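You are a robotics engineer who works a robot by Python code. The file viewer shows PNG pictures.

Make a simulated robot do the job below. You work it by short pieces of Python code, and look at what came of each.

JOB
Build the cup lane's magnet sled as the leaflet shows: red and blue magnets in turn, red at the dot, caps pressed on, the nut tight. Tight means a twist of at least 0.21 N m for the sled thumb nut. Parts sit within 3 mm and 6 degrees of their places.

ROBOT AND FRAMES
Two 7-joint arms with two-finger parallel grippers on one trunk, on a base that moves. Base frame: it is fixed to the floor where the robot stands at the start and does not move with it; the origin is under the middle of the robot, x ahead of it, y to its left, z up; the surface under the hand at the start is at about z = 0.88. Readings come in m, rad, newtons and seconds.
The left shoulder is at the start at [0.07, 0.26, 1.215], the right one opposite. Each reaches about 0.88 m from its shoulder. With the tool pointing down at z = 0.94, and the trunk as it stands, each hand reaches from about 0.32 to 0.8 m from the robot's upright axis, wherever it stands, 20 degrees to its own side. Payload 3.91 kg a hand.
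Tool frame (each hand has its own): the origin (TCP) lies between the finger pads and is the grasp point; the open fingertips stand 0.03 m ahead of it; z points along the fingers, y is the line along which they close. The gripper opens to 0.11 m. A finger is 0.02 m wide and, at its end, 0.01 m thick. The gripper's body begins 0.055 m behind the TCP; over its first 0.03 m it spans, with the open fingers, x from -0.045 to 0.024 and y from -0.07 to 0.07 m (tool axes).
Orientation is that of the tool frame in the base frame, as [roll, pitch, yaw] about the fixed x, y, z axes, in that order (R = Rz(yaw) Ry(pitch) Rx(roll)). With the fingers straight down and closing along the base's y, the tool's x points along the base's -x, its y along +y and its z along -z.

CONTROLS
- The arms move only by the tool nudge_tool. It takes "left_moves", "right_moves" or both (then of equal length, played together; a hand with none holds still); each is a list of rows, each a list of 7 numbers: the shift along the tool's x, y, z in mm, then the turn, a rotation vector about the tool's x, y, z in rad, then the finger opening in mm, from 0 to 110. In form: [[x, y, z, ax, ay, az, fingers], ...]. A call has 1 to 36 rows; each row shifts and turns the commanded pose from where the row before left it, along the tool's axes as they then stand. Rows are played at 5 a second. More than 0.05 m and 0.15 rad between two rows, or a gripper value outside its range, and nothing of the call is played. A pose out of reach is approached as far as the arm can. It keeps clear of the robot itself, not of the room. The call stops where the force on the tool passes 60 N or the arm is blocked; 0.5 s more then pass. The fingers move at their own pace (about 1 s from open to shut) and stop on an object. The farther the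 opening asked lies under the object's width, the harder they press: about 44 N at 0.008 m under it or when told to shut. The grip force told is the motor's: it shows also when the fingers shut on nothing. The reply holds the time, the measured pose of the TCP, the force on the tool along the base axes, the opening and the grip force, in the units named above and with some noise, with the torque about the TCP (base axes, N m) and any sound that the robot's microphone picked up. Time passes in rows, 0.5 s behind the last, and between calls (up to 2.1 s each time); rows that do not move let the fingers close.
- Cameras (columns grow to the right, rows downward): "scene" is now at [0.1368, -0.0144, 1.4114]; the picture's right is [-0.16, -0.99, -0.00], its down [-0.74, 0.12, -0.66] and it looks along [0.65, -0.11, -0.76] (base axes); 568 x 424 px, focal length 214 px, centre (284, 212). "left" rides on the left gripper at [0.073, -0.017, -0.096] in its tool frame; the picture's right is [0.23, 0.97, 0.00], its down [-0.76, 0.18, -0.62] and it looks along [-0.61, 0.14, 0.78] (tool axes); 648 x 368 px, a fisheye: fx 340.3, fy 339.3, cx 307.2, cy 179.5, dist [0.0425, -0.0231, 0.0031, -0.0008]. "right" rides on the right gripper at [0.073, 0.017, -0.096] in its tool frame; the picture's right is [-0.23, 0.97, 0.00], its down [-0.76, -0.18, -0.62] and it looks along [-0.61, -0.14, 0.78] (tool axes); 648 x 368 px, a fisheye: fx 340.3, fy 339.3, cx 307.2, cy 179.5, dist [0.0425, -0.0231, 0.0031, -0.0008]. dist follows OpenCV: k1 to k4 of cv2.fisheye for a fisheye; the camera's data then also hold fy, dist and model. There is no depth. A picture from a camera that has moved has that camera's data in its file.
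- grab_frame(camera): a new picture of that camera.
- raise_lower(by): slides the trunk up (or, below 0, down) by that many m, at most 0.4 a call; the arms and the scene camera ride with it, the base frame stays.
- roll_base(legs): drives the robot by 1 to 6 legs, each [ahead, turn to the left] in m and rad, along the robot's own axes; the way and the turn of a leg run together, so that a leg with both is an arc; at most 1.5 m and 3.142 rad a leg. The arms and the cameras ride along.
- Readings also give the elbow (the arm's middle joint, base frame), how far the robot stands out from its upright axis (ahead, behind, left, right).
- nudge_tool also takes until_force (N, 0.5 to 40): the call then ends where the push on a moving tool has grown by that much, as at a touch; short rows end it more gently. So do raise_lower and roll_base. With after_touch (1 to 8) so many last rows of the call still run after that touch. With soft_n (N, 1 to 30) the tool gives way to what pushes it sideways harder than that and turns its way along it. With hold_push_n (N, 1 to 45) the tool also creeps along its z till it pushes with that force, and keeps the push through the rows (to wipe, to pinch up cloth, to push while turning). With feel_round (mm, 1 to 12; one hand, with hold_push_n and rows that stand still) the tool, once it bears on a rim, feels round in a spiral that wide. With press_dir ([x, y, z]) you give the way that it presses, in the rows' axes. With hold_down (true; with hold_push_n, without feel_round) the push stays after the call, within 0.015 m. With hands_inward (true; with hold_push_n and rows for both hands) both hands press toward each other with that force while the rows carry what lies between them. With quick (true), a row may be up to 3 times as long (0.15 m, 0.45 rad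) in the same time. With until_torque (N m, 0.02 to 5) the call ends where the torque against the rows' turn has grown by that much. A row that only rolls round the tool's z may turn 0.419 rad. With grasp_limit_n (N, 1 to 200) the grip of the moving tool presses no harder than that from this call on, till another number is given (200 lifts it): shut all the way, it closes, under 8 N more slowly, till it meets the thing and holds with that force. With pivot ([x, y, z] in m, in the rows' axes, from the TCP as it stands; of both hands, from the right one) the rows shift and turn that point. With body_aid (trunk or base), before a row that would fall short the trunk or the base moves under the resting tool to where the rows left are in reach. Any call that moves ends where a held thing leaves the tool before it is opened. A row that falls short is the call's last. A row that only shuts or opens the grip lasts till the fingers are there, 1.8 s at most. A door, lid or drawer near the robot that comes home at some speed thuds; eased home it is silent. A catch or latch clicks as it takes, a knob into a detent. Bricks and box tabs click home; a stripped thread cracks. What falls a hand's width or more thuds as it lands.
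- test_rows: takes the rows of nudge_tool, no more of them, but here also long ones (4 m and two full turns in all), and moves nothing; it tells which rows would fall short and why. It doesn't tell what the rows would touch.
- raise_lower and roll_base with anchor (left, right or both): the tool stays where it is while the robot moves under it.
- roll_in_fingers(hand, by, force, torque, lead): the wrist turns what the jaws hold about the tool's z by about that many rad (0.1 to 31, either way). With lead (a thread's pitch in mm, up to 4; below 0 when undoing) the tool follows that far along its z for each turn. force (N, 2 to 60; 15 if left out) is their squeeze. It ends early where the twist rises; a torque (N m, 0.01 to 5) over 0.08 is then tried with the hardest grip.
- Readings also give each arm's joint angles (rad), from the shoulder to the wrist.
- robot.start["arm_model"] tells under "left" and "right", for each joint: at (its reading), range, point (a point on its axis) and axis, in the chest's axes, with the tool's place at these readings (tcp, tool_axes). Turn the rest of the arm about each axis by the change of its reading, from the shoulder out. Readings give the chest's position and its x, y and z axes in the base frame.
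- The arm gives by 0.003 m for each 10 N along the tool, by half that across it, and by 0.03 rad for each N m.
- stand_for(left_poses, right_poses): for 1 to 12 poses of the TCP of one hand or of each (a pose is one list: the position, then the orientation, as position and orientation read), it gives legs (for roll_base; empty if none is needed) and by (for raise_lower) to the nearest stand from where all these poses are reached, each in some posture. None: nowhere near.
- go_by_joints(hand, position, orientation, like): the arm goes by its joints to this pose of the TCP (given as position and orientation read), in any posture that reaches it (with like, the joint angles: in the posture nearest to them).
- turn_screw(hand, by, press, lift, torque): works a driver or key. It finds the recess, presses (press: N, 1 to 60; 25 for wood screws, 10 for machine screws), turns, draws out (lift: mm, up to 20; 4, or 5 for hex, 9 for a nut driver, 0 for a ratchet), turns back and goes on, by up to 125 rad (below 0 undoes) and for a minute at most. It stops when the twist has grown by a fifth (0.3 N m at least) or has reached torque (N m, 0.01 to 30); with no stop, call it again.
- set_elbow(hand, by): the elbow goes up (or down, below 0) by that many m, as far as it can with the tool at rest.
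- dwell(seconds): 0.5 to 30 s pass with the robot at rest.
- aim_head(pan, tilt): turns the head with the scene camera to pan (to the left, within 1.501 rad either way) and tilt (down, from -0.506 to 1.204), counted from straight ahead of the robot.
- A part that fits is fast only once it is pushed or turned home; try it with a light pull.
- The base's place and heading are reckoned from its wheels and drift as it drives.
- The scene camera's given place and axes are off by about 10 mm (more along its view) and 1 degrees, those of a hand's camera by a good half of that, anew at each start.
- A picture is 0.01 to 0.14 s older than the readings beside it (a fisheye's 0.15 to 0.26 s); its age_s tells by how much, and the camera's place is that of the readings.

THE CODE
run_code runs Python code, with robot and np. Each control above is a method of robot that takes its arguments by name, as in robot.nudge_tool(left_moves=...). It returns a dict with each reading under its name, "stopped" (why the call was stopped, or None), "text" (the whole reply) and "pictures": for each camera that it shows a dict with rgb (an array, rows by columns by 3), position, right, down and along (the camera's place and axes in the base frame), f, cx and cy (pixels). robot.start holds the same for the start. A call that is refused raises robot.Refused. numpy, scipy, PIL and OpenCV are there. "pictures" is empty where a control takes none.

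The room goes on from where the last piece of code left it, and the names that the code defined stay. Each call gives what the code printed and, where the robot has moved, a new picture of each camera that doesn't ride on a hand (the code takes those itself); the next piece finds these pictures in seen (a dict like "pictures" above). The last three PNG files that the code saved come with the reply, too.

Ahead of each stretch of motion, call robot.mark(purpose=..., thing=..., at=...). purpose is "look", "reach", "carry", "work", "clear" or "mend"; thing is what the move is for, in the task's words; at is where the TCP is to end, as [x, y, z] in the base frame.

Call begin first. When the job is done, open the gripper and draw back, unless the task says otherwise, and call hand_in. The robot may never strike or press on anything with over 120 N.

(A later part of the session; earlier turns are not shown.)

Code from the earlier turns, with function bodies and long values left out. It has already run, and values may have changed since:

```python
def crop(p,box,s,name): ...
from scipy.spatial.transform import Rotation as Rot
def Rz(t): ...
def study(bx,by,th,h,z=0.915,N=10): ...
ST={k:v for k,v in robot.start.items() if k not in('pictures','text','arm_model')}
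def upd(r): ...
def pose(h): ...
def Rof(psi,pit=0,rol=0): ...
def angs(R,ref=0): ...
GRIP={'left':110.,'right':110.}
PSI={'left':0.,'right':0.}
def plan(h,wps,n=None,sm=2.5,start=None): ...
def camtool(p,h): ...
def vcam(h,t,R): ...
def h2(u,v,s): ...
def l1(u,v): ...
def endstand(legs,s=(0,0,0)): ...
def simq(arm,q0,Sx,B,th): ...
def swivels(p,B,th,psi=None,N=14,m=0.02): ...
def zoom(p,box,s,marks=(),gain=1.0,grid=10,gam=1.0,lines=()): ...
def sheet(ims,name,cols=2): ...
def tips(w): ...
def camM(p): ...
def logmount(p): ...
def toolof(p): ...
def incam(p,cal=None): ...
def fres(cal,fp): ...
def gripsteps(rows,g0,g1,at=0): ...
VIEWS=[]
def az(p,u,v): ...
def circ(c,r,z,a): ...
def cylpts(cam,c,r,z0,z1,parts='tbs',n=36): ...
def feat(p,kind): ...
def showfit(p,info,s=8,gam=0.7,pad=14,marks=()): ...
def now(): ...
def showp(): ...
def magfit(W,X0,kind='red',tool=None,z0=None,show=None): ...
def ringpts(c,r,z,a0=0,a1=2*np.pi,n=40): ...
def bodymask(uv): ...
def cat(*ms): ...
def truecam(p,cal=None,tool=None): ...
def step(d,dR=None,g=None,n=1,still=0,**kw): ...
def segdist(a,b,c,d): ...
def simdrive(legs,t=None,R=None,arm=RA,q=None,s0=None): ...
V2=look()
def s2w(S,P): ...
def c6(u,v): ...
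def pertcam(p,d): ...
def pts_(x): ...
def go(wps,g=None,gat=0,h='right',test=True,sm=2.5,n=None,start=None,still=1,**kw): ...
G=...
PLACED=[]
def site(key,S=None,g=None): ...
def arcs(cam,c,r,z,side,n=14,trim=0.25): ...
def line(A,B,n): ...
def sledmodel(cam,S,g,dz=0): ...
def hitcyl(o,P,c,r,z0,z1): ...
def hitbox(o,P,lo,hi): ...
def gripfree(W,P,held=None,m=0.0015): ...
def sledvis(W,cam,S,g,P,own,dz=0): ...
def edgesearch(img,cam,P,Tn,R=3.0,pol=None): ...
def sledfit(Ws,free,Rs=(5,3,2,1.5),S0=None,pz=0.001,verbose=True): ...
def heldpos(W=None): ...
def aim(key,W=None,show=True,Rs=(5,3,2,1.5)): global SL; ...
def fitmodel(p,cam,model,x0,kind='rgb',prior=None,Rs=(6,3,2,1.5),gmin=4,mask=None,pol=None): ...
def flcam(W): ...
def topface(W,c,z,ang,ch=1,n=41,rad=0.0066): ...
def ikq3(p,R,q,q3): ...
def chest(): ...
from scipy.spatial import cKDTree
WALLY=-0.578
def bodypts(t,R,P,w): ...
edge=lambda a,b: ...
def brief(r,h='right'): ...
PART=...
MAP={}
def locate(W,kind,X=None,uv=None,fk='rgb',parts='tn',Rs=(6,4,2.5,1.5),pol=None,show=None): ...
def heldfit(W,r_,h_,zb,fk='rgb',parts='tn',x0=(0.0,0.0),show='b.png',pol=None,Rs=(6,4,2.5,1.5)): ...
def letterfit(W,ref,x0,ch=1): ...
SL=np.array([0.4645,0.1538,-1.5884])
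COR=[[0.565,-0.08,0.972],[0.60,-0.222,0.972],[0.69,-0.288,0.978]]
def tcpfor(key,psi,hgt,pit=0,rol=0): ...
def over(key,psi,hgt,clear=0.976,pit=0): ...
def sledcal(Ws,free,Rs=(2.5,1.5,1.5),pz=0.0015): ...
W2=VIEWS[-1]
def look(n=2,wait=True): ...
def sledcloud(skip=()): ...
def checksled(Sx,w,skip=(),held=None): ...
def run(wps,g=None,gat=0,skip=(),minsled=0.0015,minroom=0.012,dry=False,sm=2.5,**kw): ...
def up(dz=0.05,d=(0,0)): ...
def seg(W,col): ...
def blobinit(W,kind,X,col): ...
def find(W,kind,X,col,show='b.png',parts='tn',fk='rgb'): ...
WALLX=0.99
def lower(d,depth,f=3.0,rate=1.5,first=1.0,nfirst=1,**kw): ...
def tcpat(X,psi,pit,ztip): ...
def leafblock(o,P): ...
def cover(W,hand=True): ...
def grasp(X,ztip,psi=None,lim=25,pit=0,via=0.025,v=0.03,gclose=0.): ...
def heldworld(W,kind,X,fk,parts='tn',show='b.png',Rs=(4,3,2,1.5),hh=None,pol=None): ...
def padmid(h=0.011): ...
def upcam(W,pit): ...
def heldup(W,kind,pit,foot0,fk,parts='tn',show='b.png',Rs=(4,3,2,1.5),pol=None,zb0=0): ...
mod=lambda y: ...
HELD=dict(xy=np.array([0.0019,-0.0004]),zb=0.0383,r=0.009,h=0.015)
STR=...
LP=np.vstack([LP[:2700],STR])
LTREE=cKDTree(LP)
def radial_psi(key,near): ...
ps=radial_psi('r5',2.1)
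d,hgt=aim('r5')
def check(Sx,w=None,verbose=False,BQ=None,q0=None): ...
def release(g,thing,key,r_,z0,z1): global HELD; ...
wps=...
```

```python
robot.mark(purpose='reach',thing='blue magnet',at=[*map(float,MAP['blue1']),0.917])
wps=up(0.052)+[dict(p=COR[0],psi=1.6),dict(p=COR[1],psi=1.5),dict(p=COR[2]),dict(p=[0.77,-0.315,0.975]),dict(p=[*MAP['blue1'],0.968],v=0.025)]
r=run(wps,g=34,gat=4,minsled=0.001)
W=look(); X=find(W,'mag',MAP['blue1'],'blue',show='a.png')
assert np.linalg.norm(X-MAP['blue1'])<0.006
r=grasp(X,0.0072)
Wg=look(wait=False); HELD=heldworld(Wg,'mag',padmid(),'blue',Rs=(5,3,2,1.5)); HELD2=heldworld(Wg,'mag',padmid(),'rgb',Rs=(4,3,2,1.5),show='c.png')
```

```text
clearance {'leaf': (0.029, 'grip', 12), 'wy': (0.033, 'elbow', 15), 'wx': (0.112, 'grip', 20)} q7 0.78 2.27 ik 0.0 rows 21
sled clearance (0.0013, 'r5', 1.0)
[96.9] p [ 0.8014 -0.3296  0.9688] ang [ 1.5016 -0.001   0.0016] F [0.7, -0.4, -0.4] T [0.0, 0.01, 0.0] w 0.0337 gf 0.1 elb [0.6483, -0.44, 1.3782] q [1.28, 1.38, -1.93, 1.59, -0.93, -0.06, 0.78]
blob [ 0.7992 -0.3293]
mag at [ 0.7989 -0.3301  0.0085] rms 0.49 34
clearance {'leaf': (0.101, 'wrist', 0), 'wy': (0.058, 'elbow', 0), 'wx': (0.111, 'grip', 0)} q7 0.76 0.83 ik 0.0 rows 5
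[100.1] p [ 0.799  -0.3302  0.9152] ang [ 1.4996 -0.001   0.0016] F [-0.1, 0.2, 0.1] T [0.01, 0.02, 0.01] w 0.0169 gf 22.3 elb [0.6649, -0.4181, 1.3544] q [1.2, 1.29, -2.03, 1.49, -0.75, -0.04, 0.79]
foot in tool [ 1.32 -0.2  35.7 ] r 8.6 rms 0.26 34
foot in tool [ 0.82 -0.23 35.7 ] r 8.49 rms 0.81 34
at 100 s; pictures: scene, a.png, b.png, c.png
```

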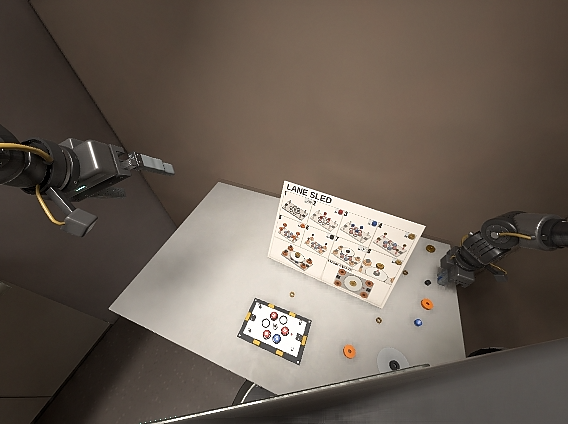

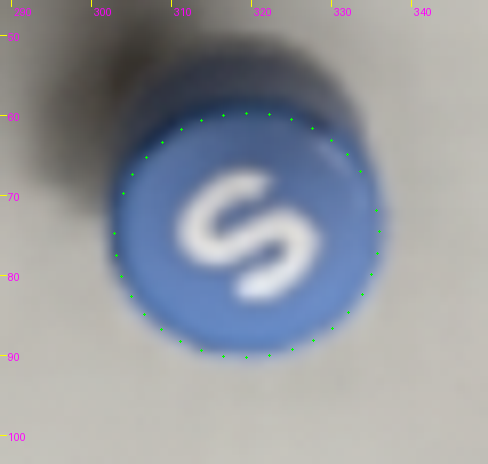

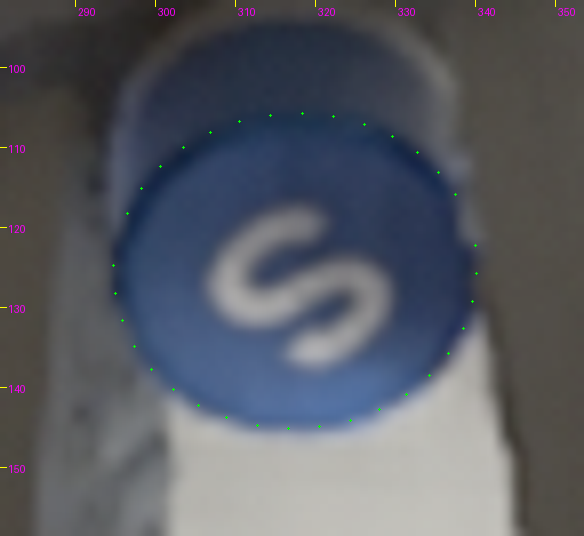

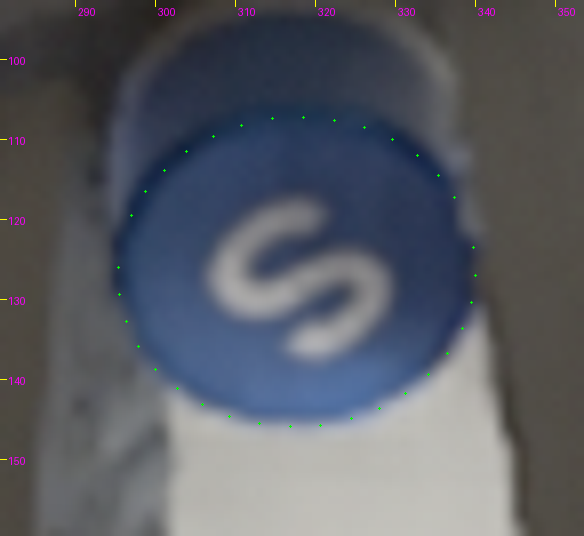

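```python
HELD.update(xy=np.array([0.0011,-0.0002]),zb=0.0362,h=0.015)
ps=radial_psi('r3',3.1)
robot.mark(purpose='carry',thing='blue magnet',at=list(map(float,tcpfor('r3',ps,0))))
wps=up(0.04,(-0.003,0))+[dict(p=COR[2]),dict(p=COR[1]),dict(p=COR[0],psi=1.9)]+over('r3',ps,0.012,clear=0.983)
r=run(wps); d,hgt=aim('r3')
```

```text
clearance {'leaf': (0.031, 'grip', 8), 'wy': (0.033, 'elbow', 5), 'wx': (0.113, 'grip', 0)} q7 0.77 1.82 ik 0.0 rows 25
sled clearance (0.0042, 'C', 25.0)
[105.6] p [0.4618 0.1809 0.9401] ang [3.1306 0.002  0.0036] F [0.5, -0.2, 1.1] T [0.0, -0.02, 0.0] w 0.0168 gf 21.6 elb [0.6549, 0.082, 1.3042] q [1.3, -0.17, -2.11, 1.84, -1.16, -0.38, 0.95]
sled [ 0.4645  0.1522 -1.5901  0.0001] med 0.22 n 221
to go (mm) [2.45 2.12] part bottom above plate 11.4
at 106 s; pictures: scene, a.png
```

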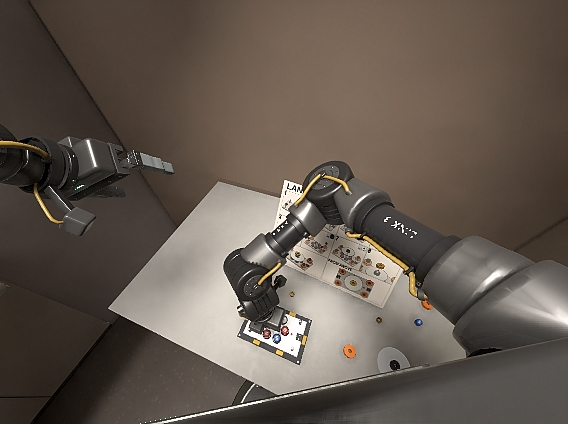

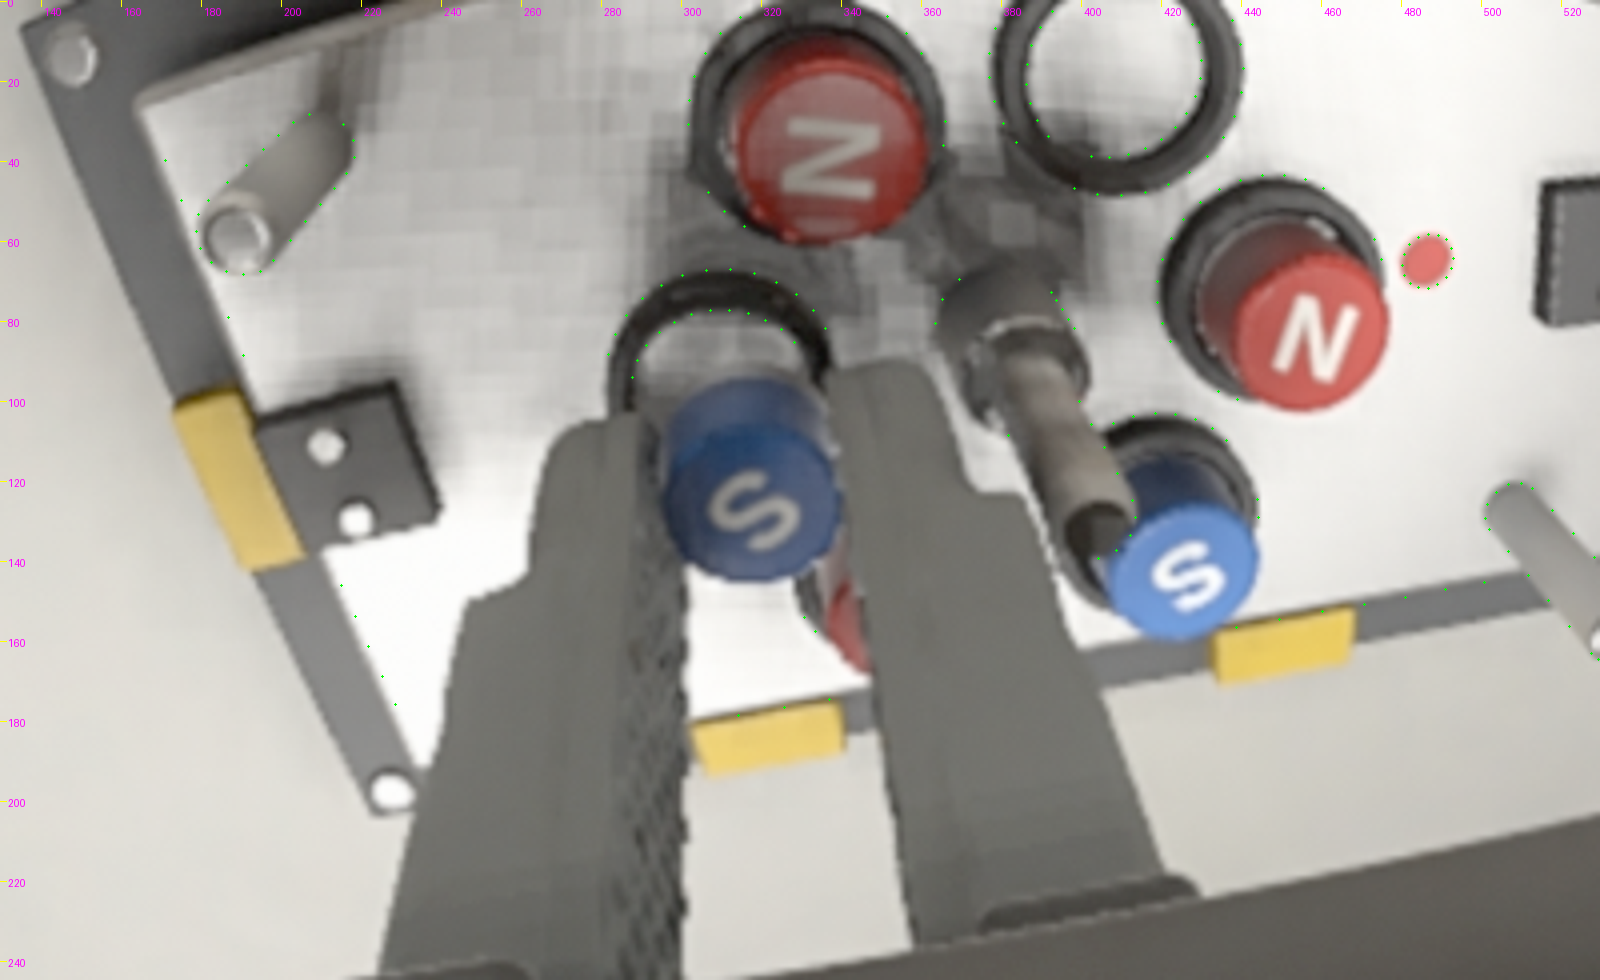

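```python
CMDR=pose('right')[1]
def nudge(rows,**kw):
    global CMDR
    r=upd(robot.nudge_tool(right_moves=rows,**kw))
    rot=any(np.linalg.norm(x[3:6])>1e-6 for x in rows); Rm=pose('right')[1]
    if r['stopped'] and rot: CMDR=Rm
    else:
        for x in rows: CMDR=CMDR@Rot.from_rotvec(x[3:6]).as_matrix()
        e=Rot.from_matrix(Rm@CMDR.T).as_rotvec(); CMDR=Rot.from_rotvec(e*(0.2 if np.linalg.norm(e)<0.025 else 1)).as_matrix()@CMDR
    return r
_plan=plan
def plan(h,wps,n=None,sm=2.5,start=None):
    return _plan(h,wps,n,sm,start or ((pose('right')[0],CMDR) if h=='right' else None))
def go(wps,g=None,gat=0,test=True,sm=2.5,still=0,**kw):
    rows,Sx=plan('right',wps,sm=sm); g=GRIP['right'] if g is None else g
    rows+=[[0.]*7 for i in range(still)]; gripsteps(rows,GRIP['right'],g,gat if gat>=0 else len(rows)+gat)
    if test:
        tx=robot.test_rows(right_moves=rows)['text']
        if 'short' in tx: raise RuntimeError(tx)
    r=nudge(rows,**kw); GRIP['right']=g; PSI['right']=Sx[-1][3]; brief(r); return r
def grasp(X,ztip,psi=None,lim=25,pit=0,via=0.025,v=0.03,gclose=0.):
    psi=PSI['right'] if psi is None else psi; p=tcpat(X,psi,pit,ztip)
    wps=[dict(p=p+[0,0,via],psi=psi,pit=pit,v=v),dict(p=p,pit=pit,v=0.014)]
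    rows,Sx=plan('right',wps,sm=1.5); a=check(Sx)
    if min(v_[0] for v_ in a.values())<0.008: raise RuntimeError('too close')
    gripsteps(rows,GRIP['right'],GRIP['right']); rows+=[[0,0,0,0,0,0,float(GRIP['right'])],[0,0,0,0,0,0,gclose],[0,0,0,0,0,0,gclose]]
    tx=robot.test_rows(right_moves=rows)['text']
    if 'short' in tx: raise RuntimeError(tx)
    r=nudge(rows,grasp_limit_n=lim); GRIP['right']=gclose; PSI['right']=psi; brief(r); return r
SV=[W for W in VIEWS if 'S' in W]; Wb=VIEWS[-1]
G['pl']=0.083
use=[V2,SV[-11],SV[-6],SV[-3],Wb]; print([np.round(W['rp'][0],3).tolist() for W in use])
g,cal,x=sledcal(use,[k for k in G if k!='zp'])
```

```text
[[0.46, 0.059, 1.0], [0.494, 0.17, 0.933], [0.44, 0.171, 0.943], [0.441, 0.132, 0.939], [0.462, 0.181, 0.94]]
[[ 0.4653  0.1527 -1.5901  0.0002]
 [ 0.4652  0.1537 -1.5888 -0.0014]
 [ 0.4646  0.1534 -1.5888  0.001 ]
 [ 0.4637  0.1529 -1.5876 -0.0001]
 [ 0.4644  0.1521 -1.5908 -0.    ]]
{'zp': 892.5, 'Rr': 31.01, 'ri': 9.87, 'ro': 12.69, 'hr': 4.81, 'a': 65.89, 'b': 36.03, 'rp': 3.97, 'hp': 28.72, 'rs': 6.99, 'hs': 13.4, 'rt': 3.93, 'ht': 42.76, 'pw': 47.05, 'pl': 83.12, 'du': 51.4, 'dr': 3.32}
cal [-0.0079 -0.0069  0.0047 -0.003  -0.0042  0.0013  0.0097  0.03    0.0004  0.      0.0004] tilts [ 0.0004 -0.0008 -0.0005 -0.0017 -0.0002 -0.001  -0.002   0.0032 -0.0017  0.001 ] med 0.18926039361328134
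at 106 s; pictures: none, as the robot has not moved
```

```python
G.update(g); CAL=cal.copy()
d,hgt=aim('r3',Wb,show=False)
r=lower(d,hgt+0.003,f=5,rate=1.6,first=2.0)
d,hgt=aim('r3'); print(ST.get('right_mean force'))
```

```text
sled [ 0.4644  0.1522 -1.5904 -0.0001] med 0.2 n 221
to go (mm) [2.33 2.13] part bottom above plate 11.6
[108.3] p [0.4633 0.183  0.9294] ang [3.1306 0.002  0.0036] F [0.7, -0.6, -0.4] T [0.02, -0.01, 0.0] w 0.0168 gf 22.0 elb [0.6545, 0.0812, 1.2945] q [1.28, -0.17, -2.12, 1.8, -1.14, -0.39, 0.91]
   >> stopped in row 9 (right hand): the force on the tool changed by as much as was asked; the commanded pose now lies on the row's line, as far along as the tool got
sled [ 0.4638  0.1524 -1.5907 -0.0004] med 0.21 n 228
to go (mm) [-0.05  0.21] part bottom above plate 1.1
[0.06, -0.6, 1.02]
at 109 s; pictures: scene, a.png
```

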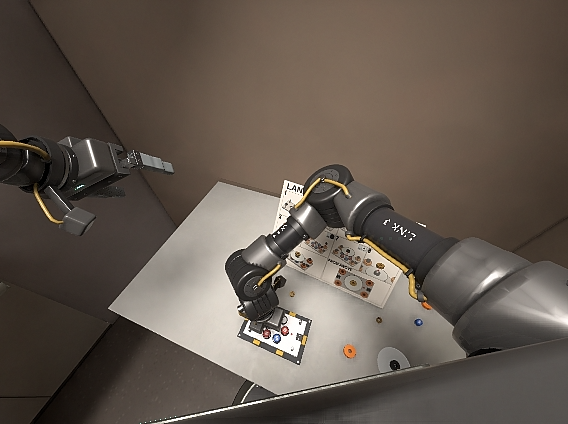

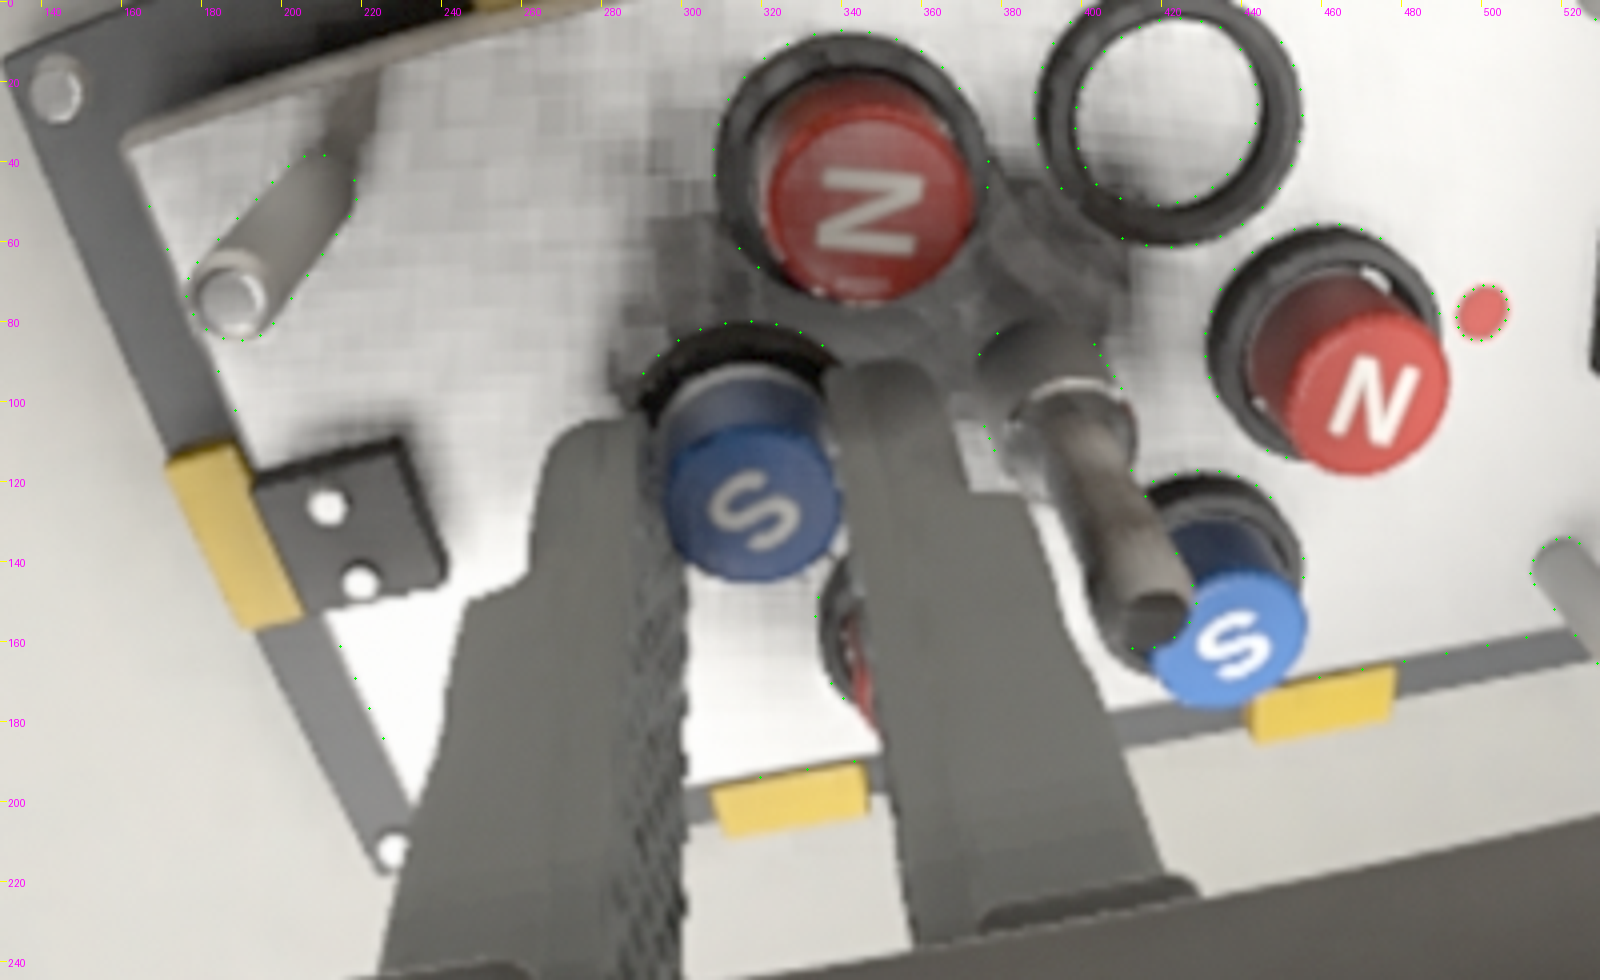

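```python
release(21.5,'blue magnet','r3',0.009,0,0.015)
MAP['blue2']=np.array([0.626,-0.251])
robot.mark(purpose='reach',thing='blue magnet',at=[0.626,-0.251,0.917])
wps=up(0.052)+[dict(p=[0.55,-0.04,0.975],psi=3.1),dict(p=[0.59,-0.2,0.97],psi=3.1),dict(p=[0.626,-0.251,0.963],v=0.025)]
r=run(wps,g=34,gat=4,minsled=0.001)
W=look(); X=find(W,'mag',MAP['blue2'],'blue',show=None); crop(W,(0,0,648,368),2,'a.png')
assert np.linalg.norm(X-MAP['blue2'])<0.008
r=grasp(X,0.0075)
Wg=look(wait=False); HELD=heldworld(Wg,'mag',padmid(),'blue',Rs=(5,3,2,1.5))
```

```text
[110.0] p [0.4631 0.183  0.9294] ang [3.1306 0.002  0.0036] F [-0.4, -0.4, 0.9] T [0.0, 0.0, -0.03] w 0.0237 gf 0.0 elb [0.6545, 0.0812, 1.2945] q [1.28, -0.17, -2.12, 1.8, -1.14, -0.39, 0.92]
clearance {'leaf': (0.037, 'cam', 12), 'wy': (0.044, 'elbow', 17), 'wx': (0.152, 'elbow', 9)} q7 -0.39 1.09 ik 0.0 rows 18
sled clearance (0.0, 'C', 3.0)
Traceback (most recent call last):
  File "code83", line 6, in <module>
    r=run(wps,g=34,gat=4,minsled=0.001)
  File "code62", line 26, in run
    if min(v[0] for v in a.values())<minroom or b[0]<minsled: raise RuntimeError('too close')
                                                              ^^^^^^^^^^^^^^^^^^^^^^^^^^^^^^^
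RuntimeError: too close
at 110 s; pictures: scene
```

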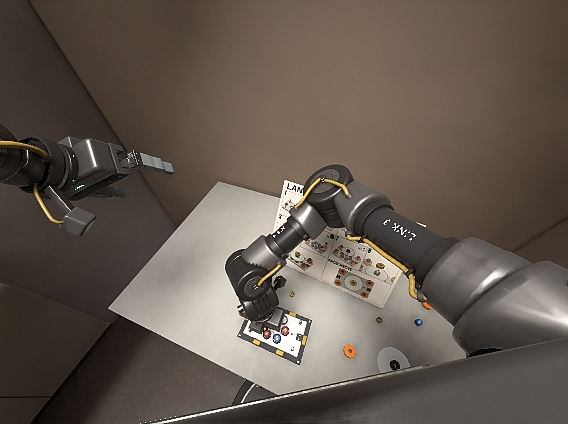

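```python
wps=up(0.055)+[dict(p=[0.515,0.15,0.99],psi=3.1),dict(p=[0.555,-0.04,0.975],psi=3.1),dict(p=[0.59,-0.2,0.97],psi=3.1),dict(p=[0.626,-0.251,0.963],v=0.025)]
r=run(wps,g=34,gat=5,minsled=0.0008)
W=look(); X=find(W,'mag',MAP['blue2'],'blue',show=None); crop(W,(0,0,648,368),2,'a.png')
assert np.linalg.norm(X-MAP['blue2'])<0.008
r=grasp(X,0.0075)
Wg=look(wait=False); HELD=heldworld(Wg,'mag',padmid(),'blue',Rs=(5,3,2,1.5))
```

```text
clearance {'leaf': (0.036, 'cam', 12), 'wy': (0.044, 'elbow', 17), 'wx': (0.151, 'elbow', 9)} q7 -0.39 1.06 ik 0.0 rows 18
sled clearance (0.0003, 'C', 1.25)
Traceback (most recent call last):
  File "code84", line 3, in <module>
    r=run(wps,g=34,gat=5,minsled=0.0008)
  File "code62", line 26, in run
    if min(v[0] for v in a.values())<minroom or b[0]<minsled: raise RuntimeError('too close')
                                                              ^^^^^^^^^^^^^^^^^^^^^^^^^^^^^^^
RuntimeError: too close
at 110 s; pictures: none, as the robot has not moved
```

```python
wps=up(0.008,(0,0.0009))+up(0.055,(0,0.003))+[dict(p=[0.515,0.15,0.99],psi=3.1),dict(p=[0.555,-0.04,0.975],psi=3.1),dict(p=[0.59,-0.2,0.97],psi=3.1),dict(p=[0.626,-0.251,0.963],v=0.025)]
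r=run(wps,g=34,gat=5,minsled=0.0003)
W=look(); X=find(W,'mag',MAP['blue2'],'blue',show=None); crop(W,(0,0,648,368),2,'a.png')
assert np.linalg.norm(X-MAP['blue2'])<0.008
r=grasp(X,0.0075)
Wg=look(wait=False); HELD=heldworld(Wg,'mag',padmid(),'blue',Rs=(5,3,2,1.5))
```

```text
clearance {'leaf': (0.036, 'cam', 12), 'wy': (0.044, 'elbow', 17), 'wx': (0.151, 'elbow', 9)} q7 -0.39 1.06 ik 0.0 rows 18
sled clearance (0.0003, 'C', 0.0)
[113.9] p [ 0.6265 -0.2508  0.963 ] ang [ 3.0976  0.002  -0.0046] F [0.7, -0.1, 0.2] T [-0.01, 0.0, 0.02] w 0.0338 gf 0.1 elb [0.6409, -0.4476, 1.3665] q [1.21, 1.4, -2.09, 2.23, -0.84, -0.55, -0.38]
blob [ 0.6255 -0.2499]
mag at [ 0.6259 -0.25    0.0085] rms 0.58 34
clearance {'leaf': (0.029, 'grip', 3), 'wy': (0.047, 'elbow', 0), 'wx': (0.251, 'elbow', 3)} q7 -0.48 -0.39 ik 0.0 rows 4
[117.0] p [ 0.6265 -0.2501  0.9178] ang [ 3.0956  0.     -0.0026] F [-0.2, 0.3, 0.1] T [0.04, -0.01, 0.0] w 0.0171 gf 22.4 elb [0.6535, -0.4314, 1.3458] q [1.09, 1.32, -2.11, 2.11, -0.67, -0.56, -0.47]
foot in tool [-0.44 -0.27 38.3 ] r 8.8 rms 0.73 33
at 117 s; pictures: scene, a.png, b.png
```

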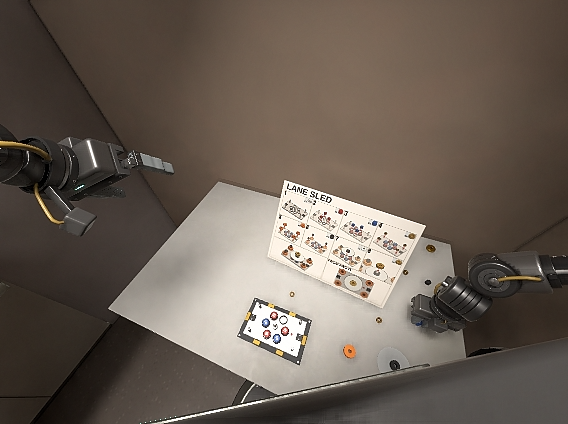

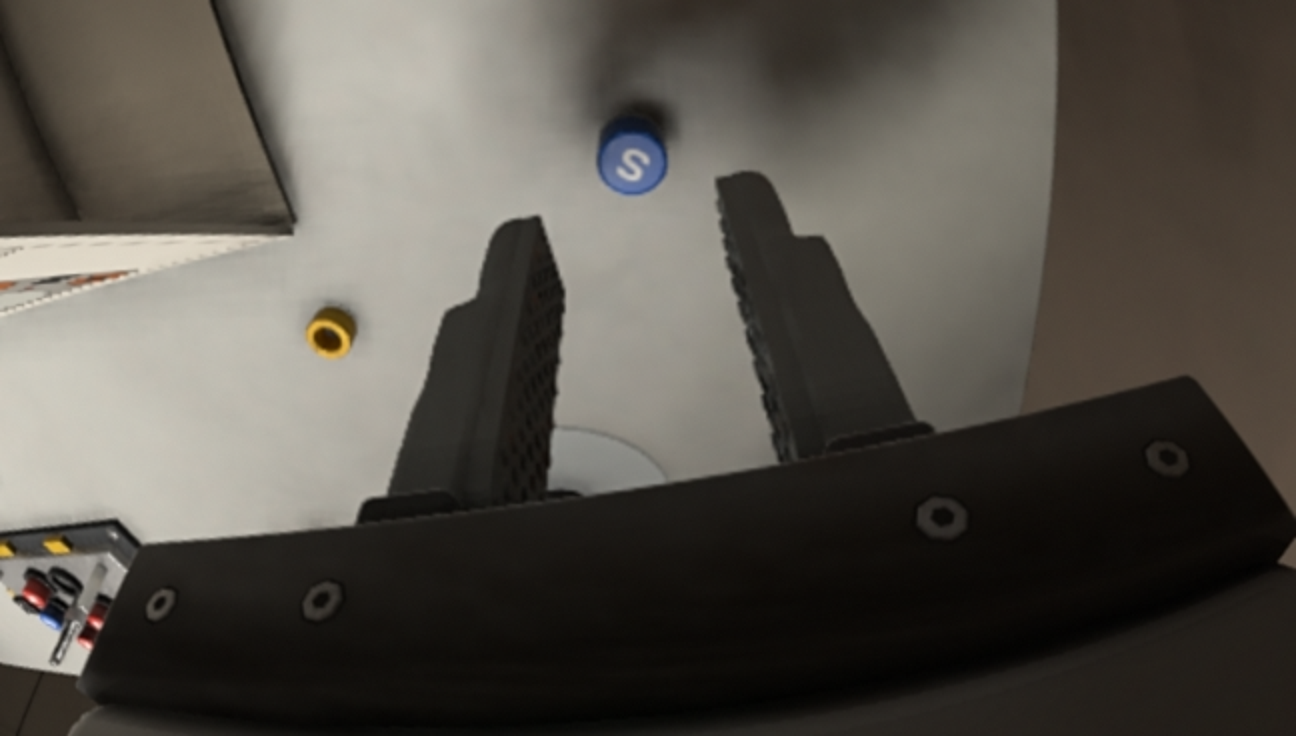

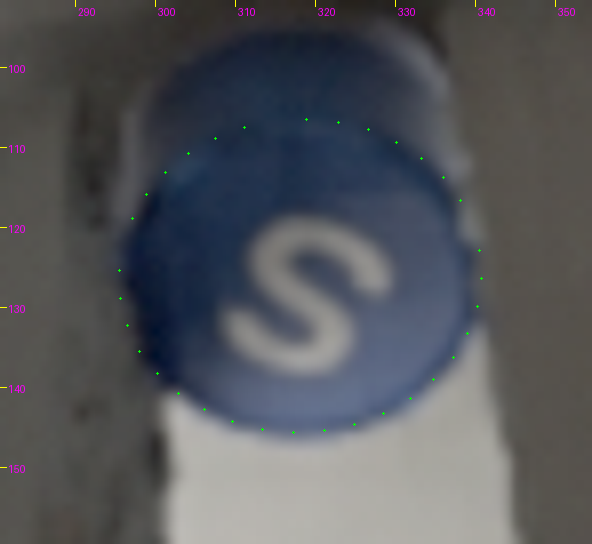

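```python
HELD.update(xy=np.array([-0.0003,-0.00025]),zb=0.038,h=0.015)
ps=radial_psi('r1',4.17)
robot.mark(purpose='carry',thing='blue magnet',at=list(map(float,tcpfor('r1',ps,0))))
wps=up(0.035,(-0.003,0))+[dict(p=[0.585,-0.2,0.968],psi=3.15),dict(p=[0.55,-0.04,0.975],psi=3.6)]+over('r1',ps,0.012,clear=0.983)
r=run(wps); d,hgt=aim('r1')
```

```text
clearance {'leaf': (0.03, 'grip', 0), 'wy': (0.053, 'elbow', 1), 'wx': (0.153, 'elbow', 7)} q7 -0.47 0.31 ik 0.0 rows 17
sled clearance (0.0055, 'C', 17.0)
[120.9] p [0.4895 0.136  0.9412] ang [ 4.1636 -0.001  -0.0004] F [0.5, -0.4, 0.1] T [0.01, 0.01, 0.01] w 0.0171 gf 22.3 elb [0.6873, 0.0394, 1.2963] q [1.3, -0.02, -2.11, 1.97, -1.18, -0.45, -0.11]
sled [ 0.4639  0.1514 -1.5914 -0.0013] med 0.24 n 161
to go (mm) [ 1.37 -0.41] part bottom above plate 12.0
at 121 s; pictures: scene, a.png
```

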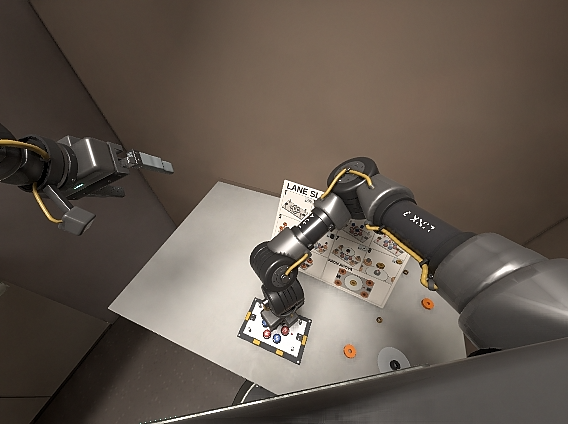

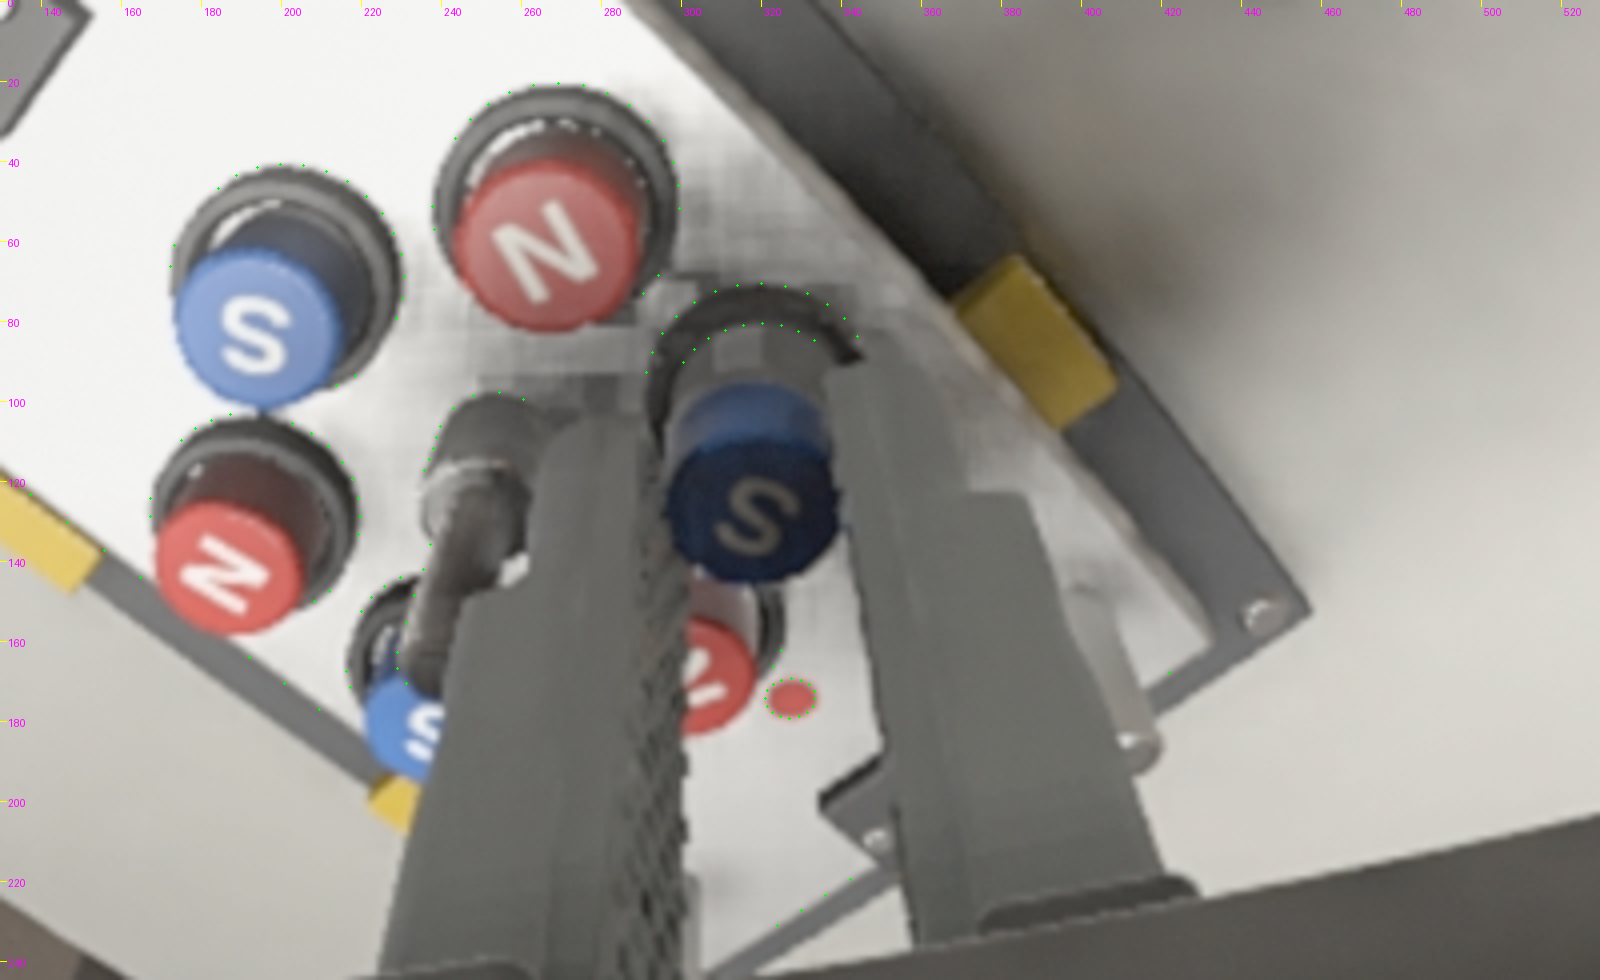

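```python
r=lower(d,hgt+0.003,f=5,rate=1.6,first=2.5)
d,hgt=aim('r1'); print(ST.get('right_mean force'))
```

```text
[123.6] p [0.4912 0.1355 0.9316] ang [ 4.1736 -0.003   0.0006] F [0.8, -0.9, 0.1] T [0.02, 0.03, -0.02] w 0.0171 gf 22.7 elb [0.6858, 0.0354, 1.2884] q [1.28, -0.02, -2.12, 1.94, -1.16, -0.46, -0.15]
   >> stopped in row 9 (right hand): the force on the tool changed by as much as was asked; the commanded pose now lies on the row's line, as far along as the tool got
sled [ 0.4645  0.1512 -1.5906  0.0002] med 0.27 n 142
to go (mm) [ 0.22 -0.24] part bottom above plate 0.9
[-0.06, -0.27, 0.42]
at 124 s; pictures: scene, a.png
```

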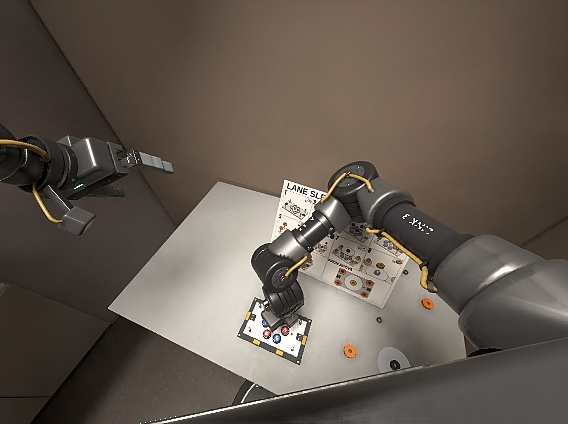

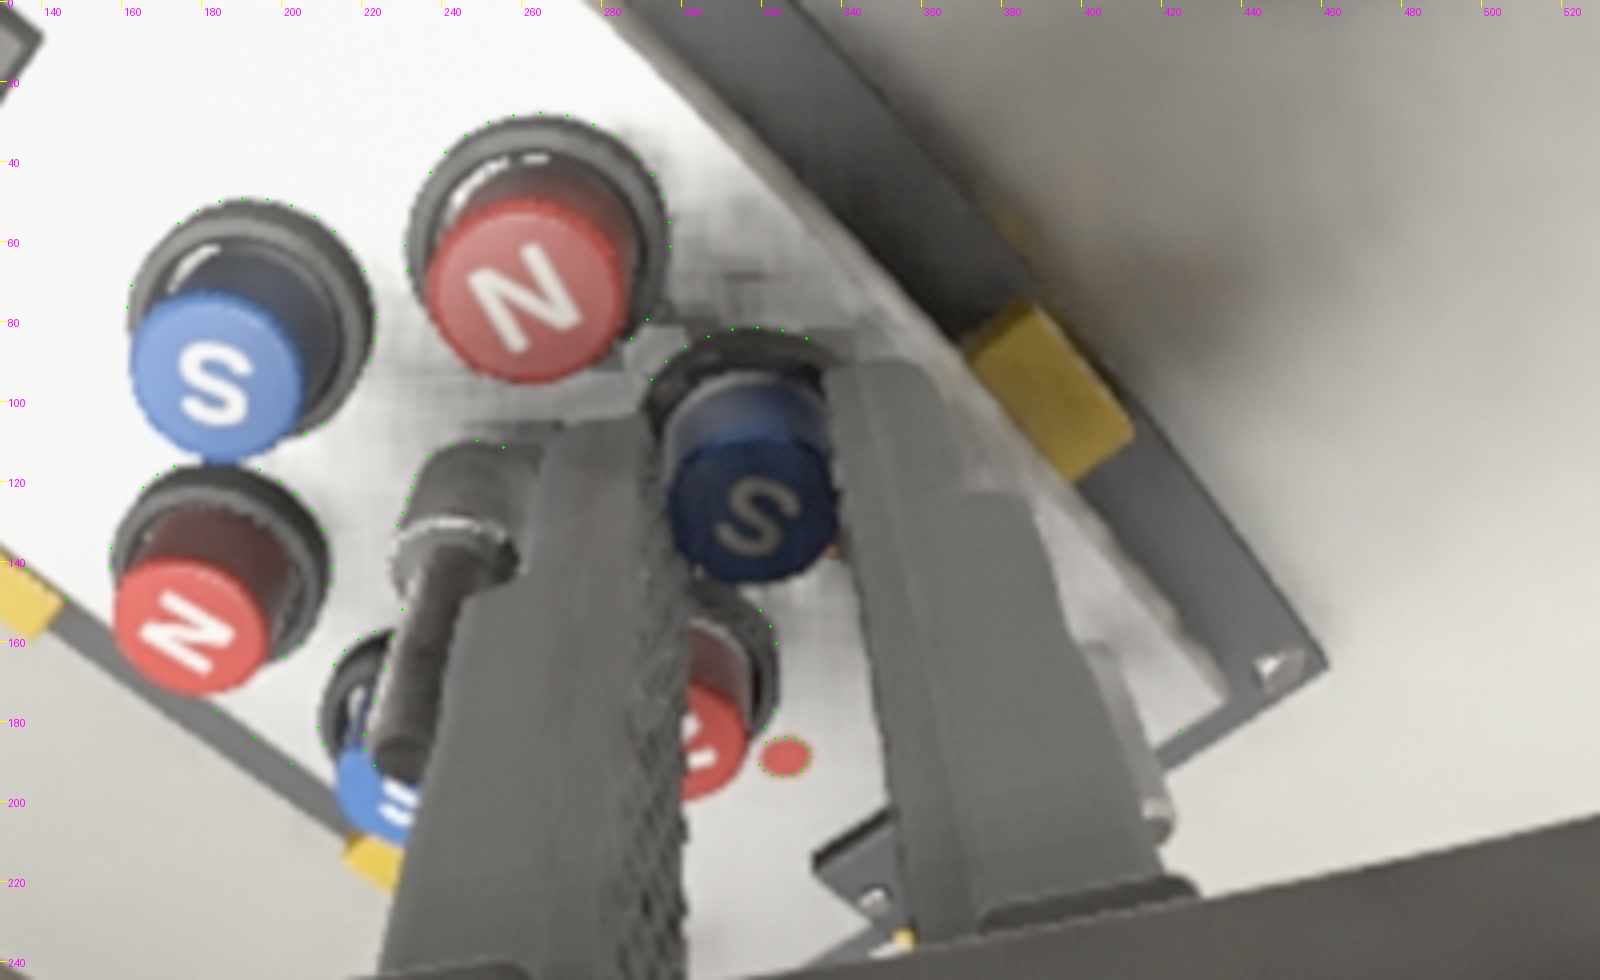

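```python
release(21.5,'blue magnet','r1',0.009,0,0.015)
PART['sp']=(0.0075,0.007)
MAP['sp3']=find(SV[-6] if False else W2,'sp',[0.577,0.136],'yel',show=None,parts='tbs',fk='yel')
c=site('r1')-SL[:2]; c/=np.linalg.norm(c)
robot.mark(purpose='reach',thing='spacer',at=[*map(float,MAP['sp3']),0.911])
wps=up(0.008,c*0.0009)+up(0.04,c*0.003)+[dict(p=[0.53,0.133,0.975],psi=4.1),dict(p=[*MAP['sp3'],0.955],psi=4.0,v=0.025)]
r=run(wps,g=30,gat=4,minsled=0.0002)
W=look(); crop(W,(0,0,648,368),2,'a.png'); X=find(W,'sp',MAP['sp3'],'yel',parts='tbs',fk='yel')
```

```text
[125.2] p [0.4912 0.1359 0.9313] ang [ 4.1736 -0.003  -0.0016] F [-0.8, -0.4, 0.7] T [0.0, -0.03, -0.02] w 0.021 gf 0.1 elb [0.6858, 0.0354, 1.2884] q [1.28, -0.02, -2.12, 1.94, -1.16, -0.46, -0.15]
blob [0.5776 0.137 ]
sp at [0.5779 0.1371 0.0074] rms 0.2 46
clearance {'leaf': (0.077, 'finger', 7), 'wy': (0.38, 'upper', 7), 'wx': (0.181, 'elbow', 7)} q7 -0.24 -0.05 ik 0.0 rows 8
sled clearance (0.0011, 'r1', 1.25)
[127.1] p [0.5761 0.1377 0.9538] ang [ 4.0016 -0.004  -0.0026] F [-0.5, 0.3, 0.2] T [0.02, -0.04, 0.04] w 0.0305 gf 0.1 elb [0.7228, -0.0143, 1.3218] q [1.37, 0.16, -2.05, 1.88, -1.13, -0.34, -0.22]
blob [0.5776 0.1375]
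sp at [0.5775 0.1375 0.0075] rms 0.39 46
at 128 s; pictures: scene, a.png, b.png
```

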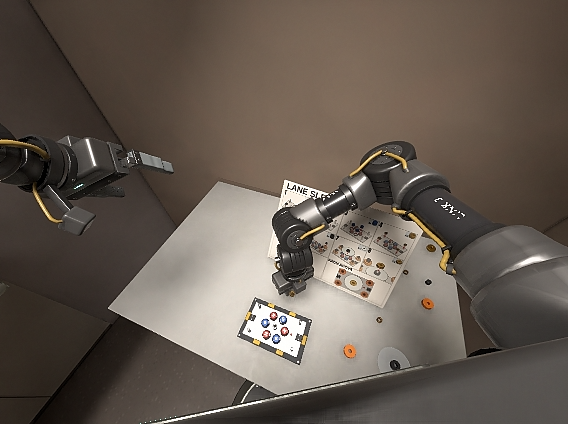

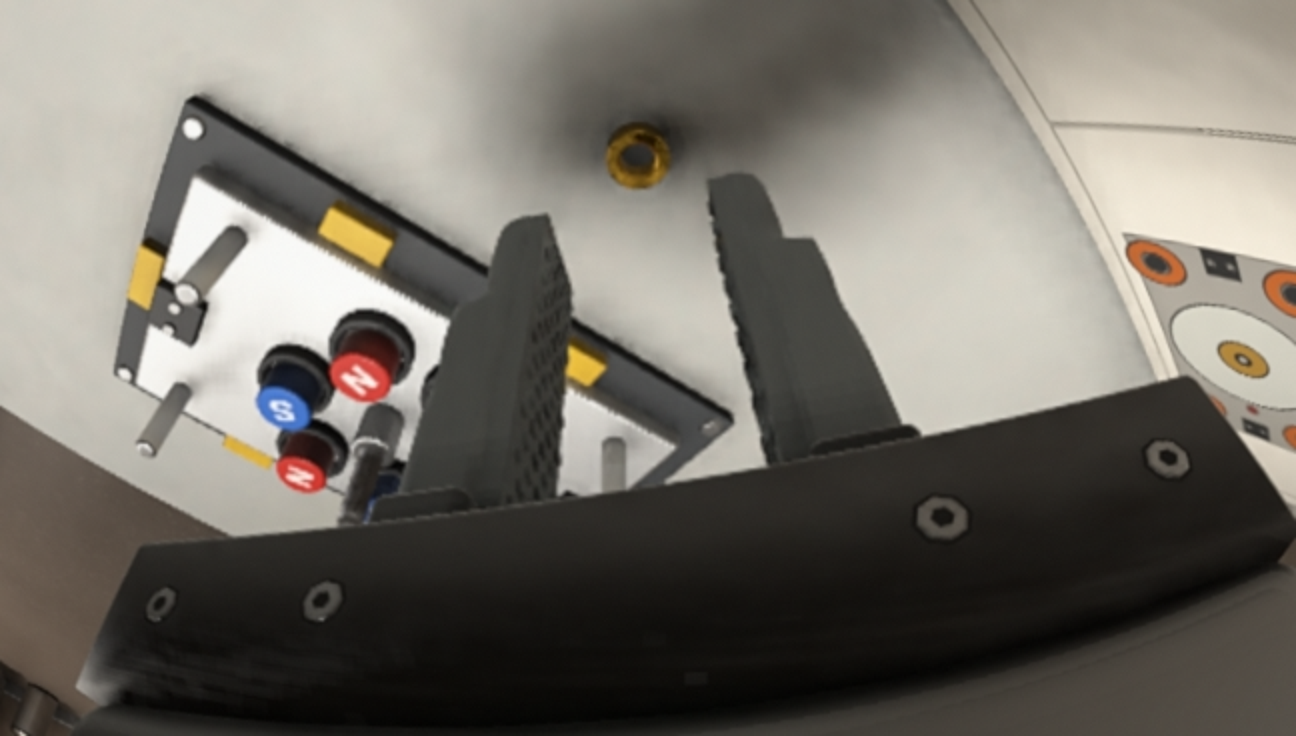

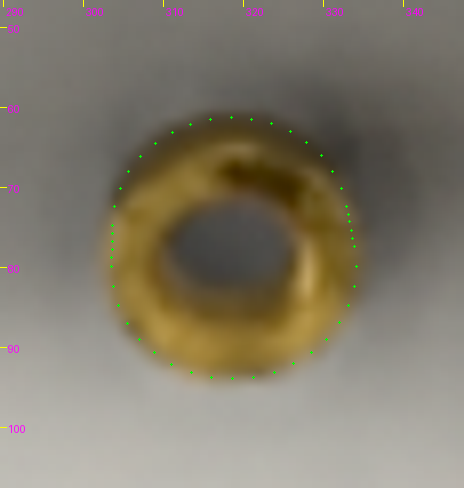

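```python
r=grasp(X,0.0016)
Wg=look(wait=False); _,o=sledfit([Wg],[],pz=0.005); dz=o[0]['S'][3]
zoom(Wg,(280,75,355,150),14,gam=0.7).save('a.png')
```

```text
clearance {'leaf': (0.056, 'elbow', 3), 'wy': (0.377, 'upper', 2), 'wx': (0.184, 'elbow', 0)} q7 -0.38 -0.2 ik 0.0 rows 4
[130.2] p [0.5811 0.1372 0.9106] ang [4.0036 0.002  0.0006] F [-0.2, -0.5, 1.0] T [0.03, -0.04, 0.02] w 0.0149 gf 25.6 elb [0.7166, -0.016, 1.2873] q [1.28, 0.15, -2.09, 1.76, -1.06, -0.39, -0.33]
sled [ 0.4648  0.153  -1.5903 -0.0002] med 0.29 n 82
at 130 s; pictures: scene, a.png
```

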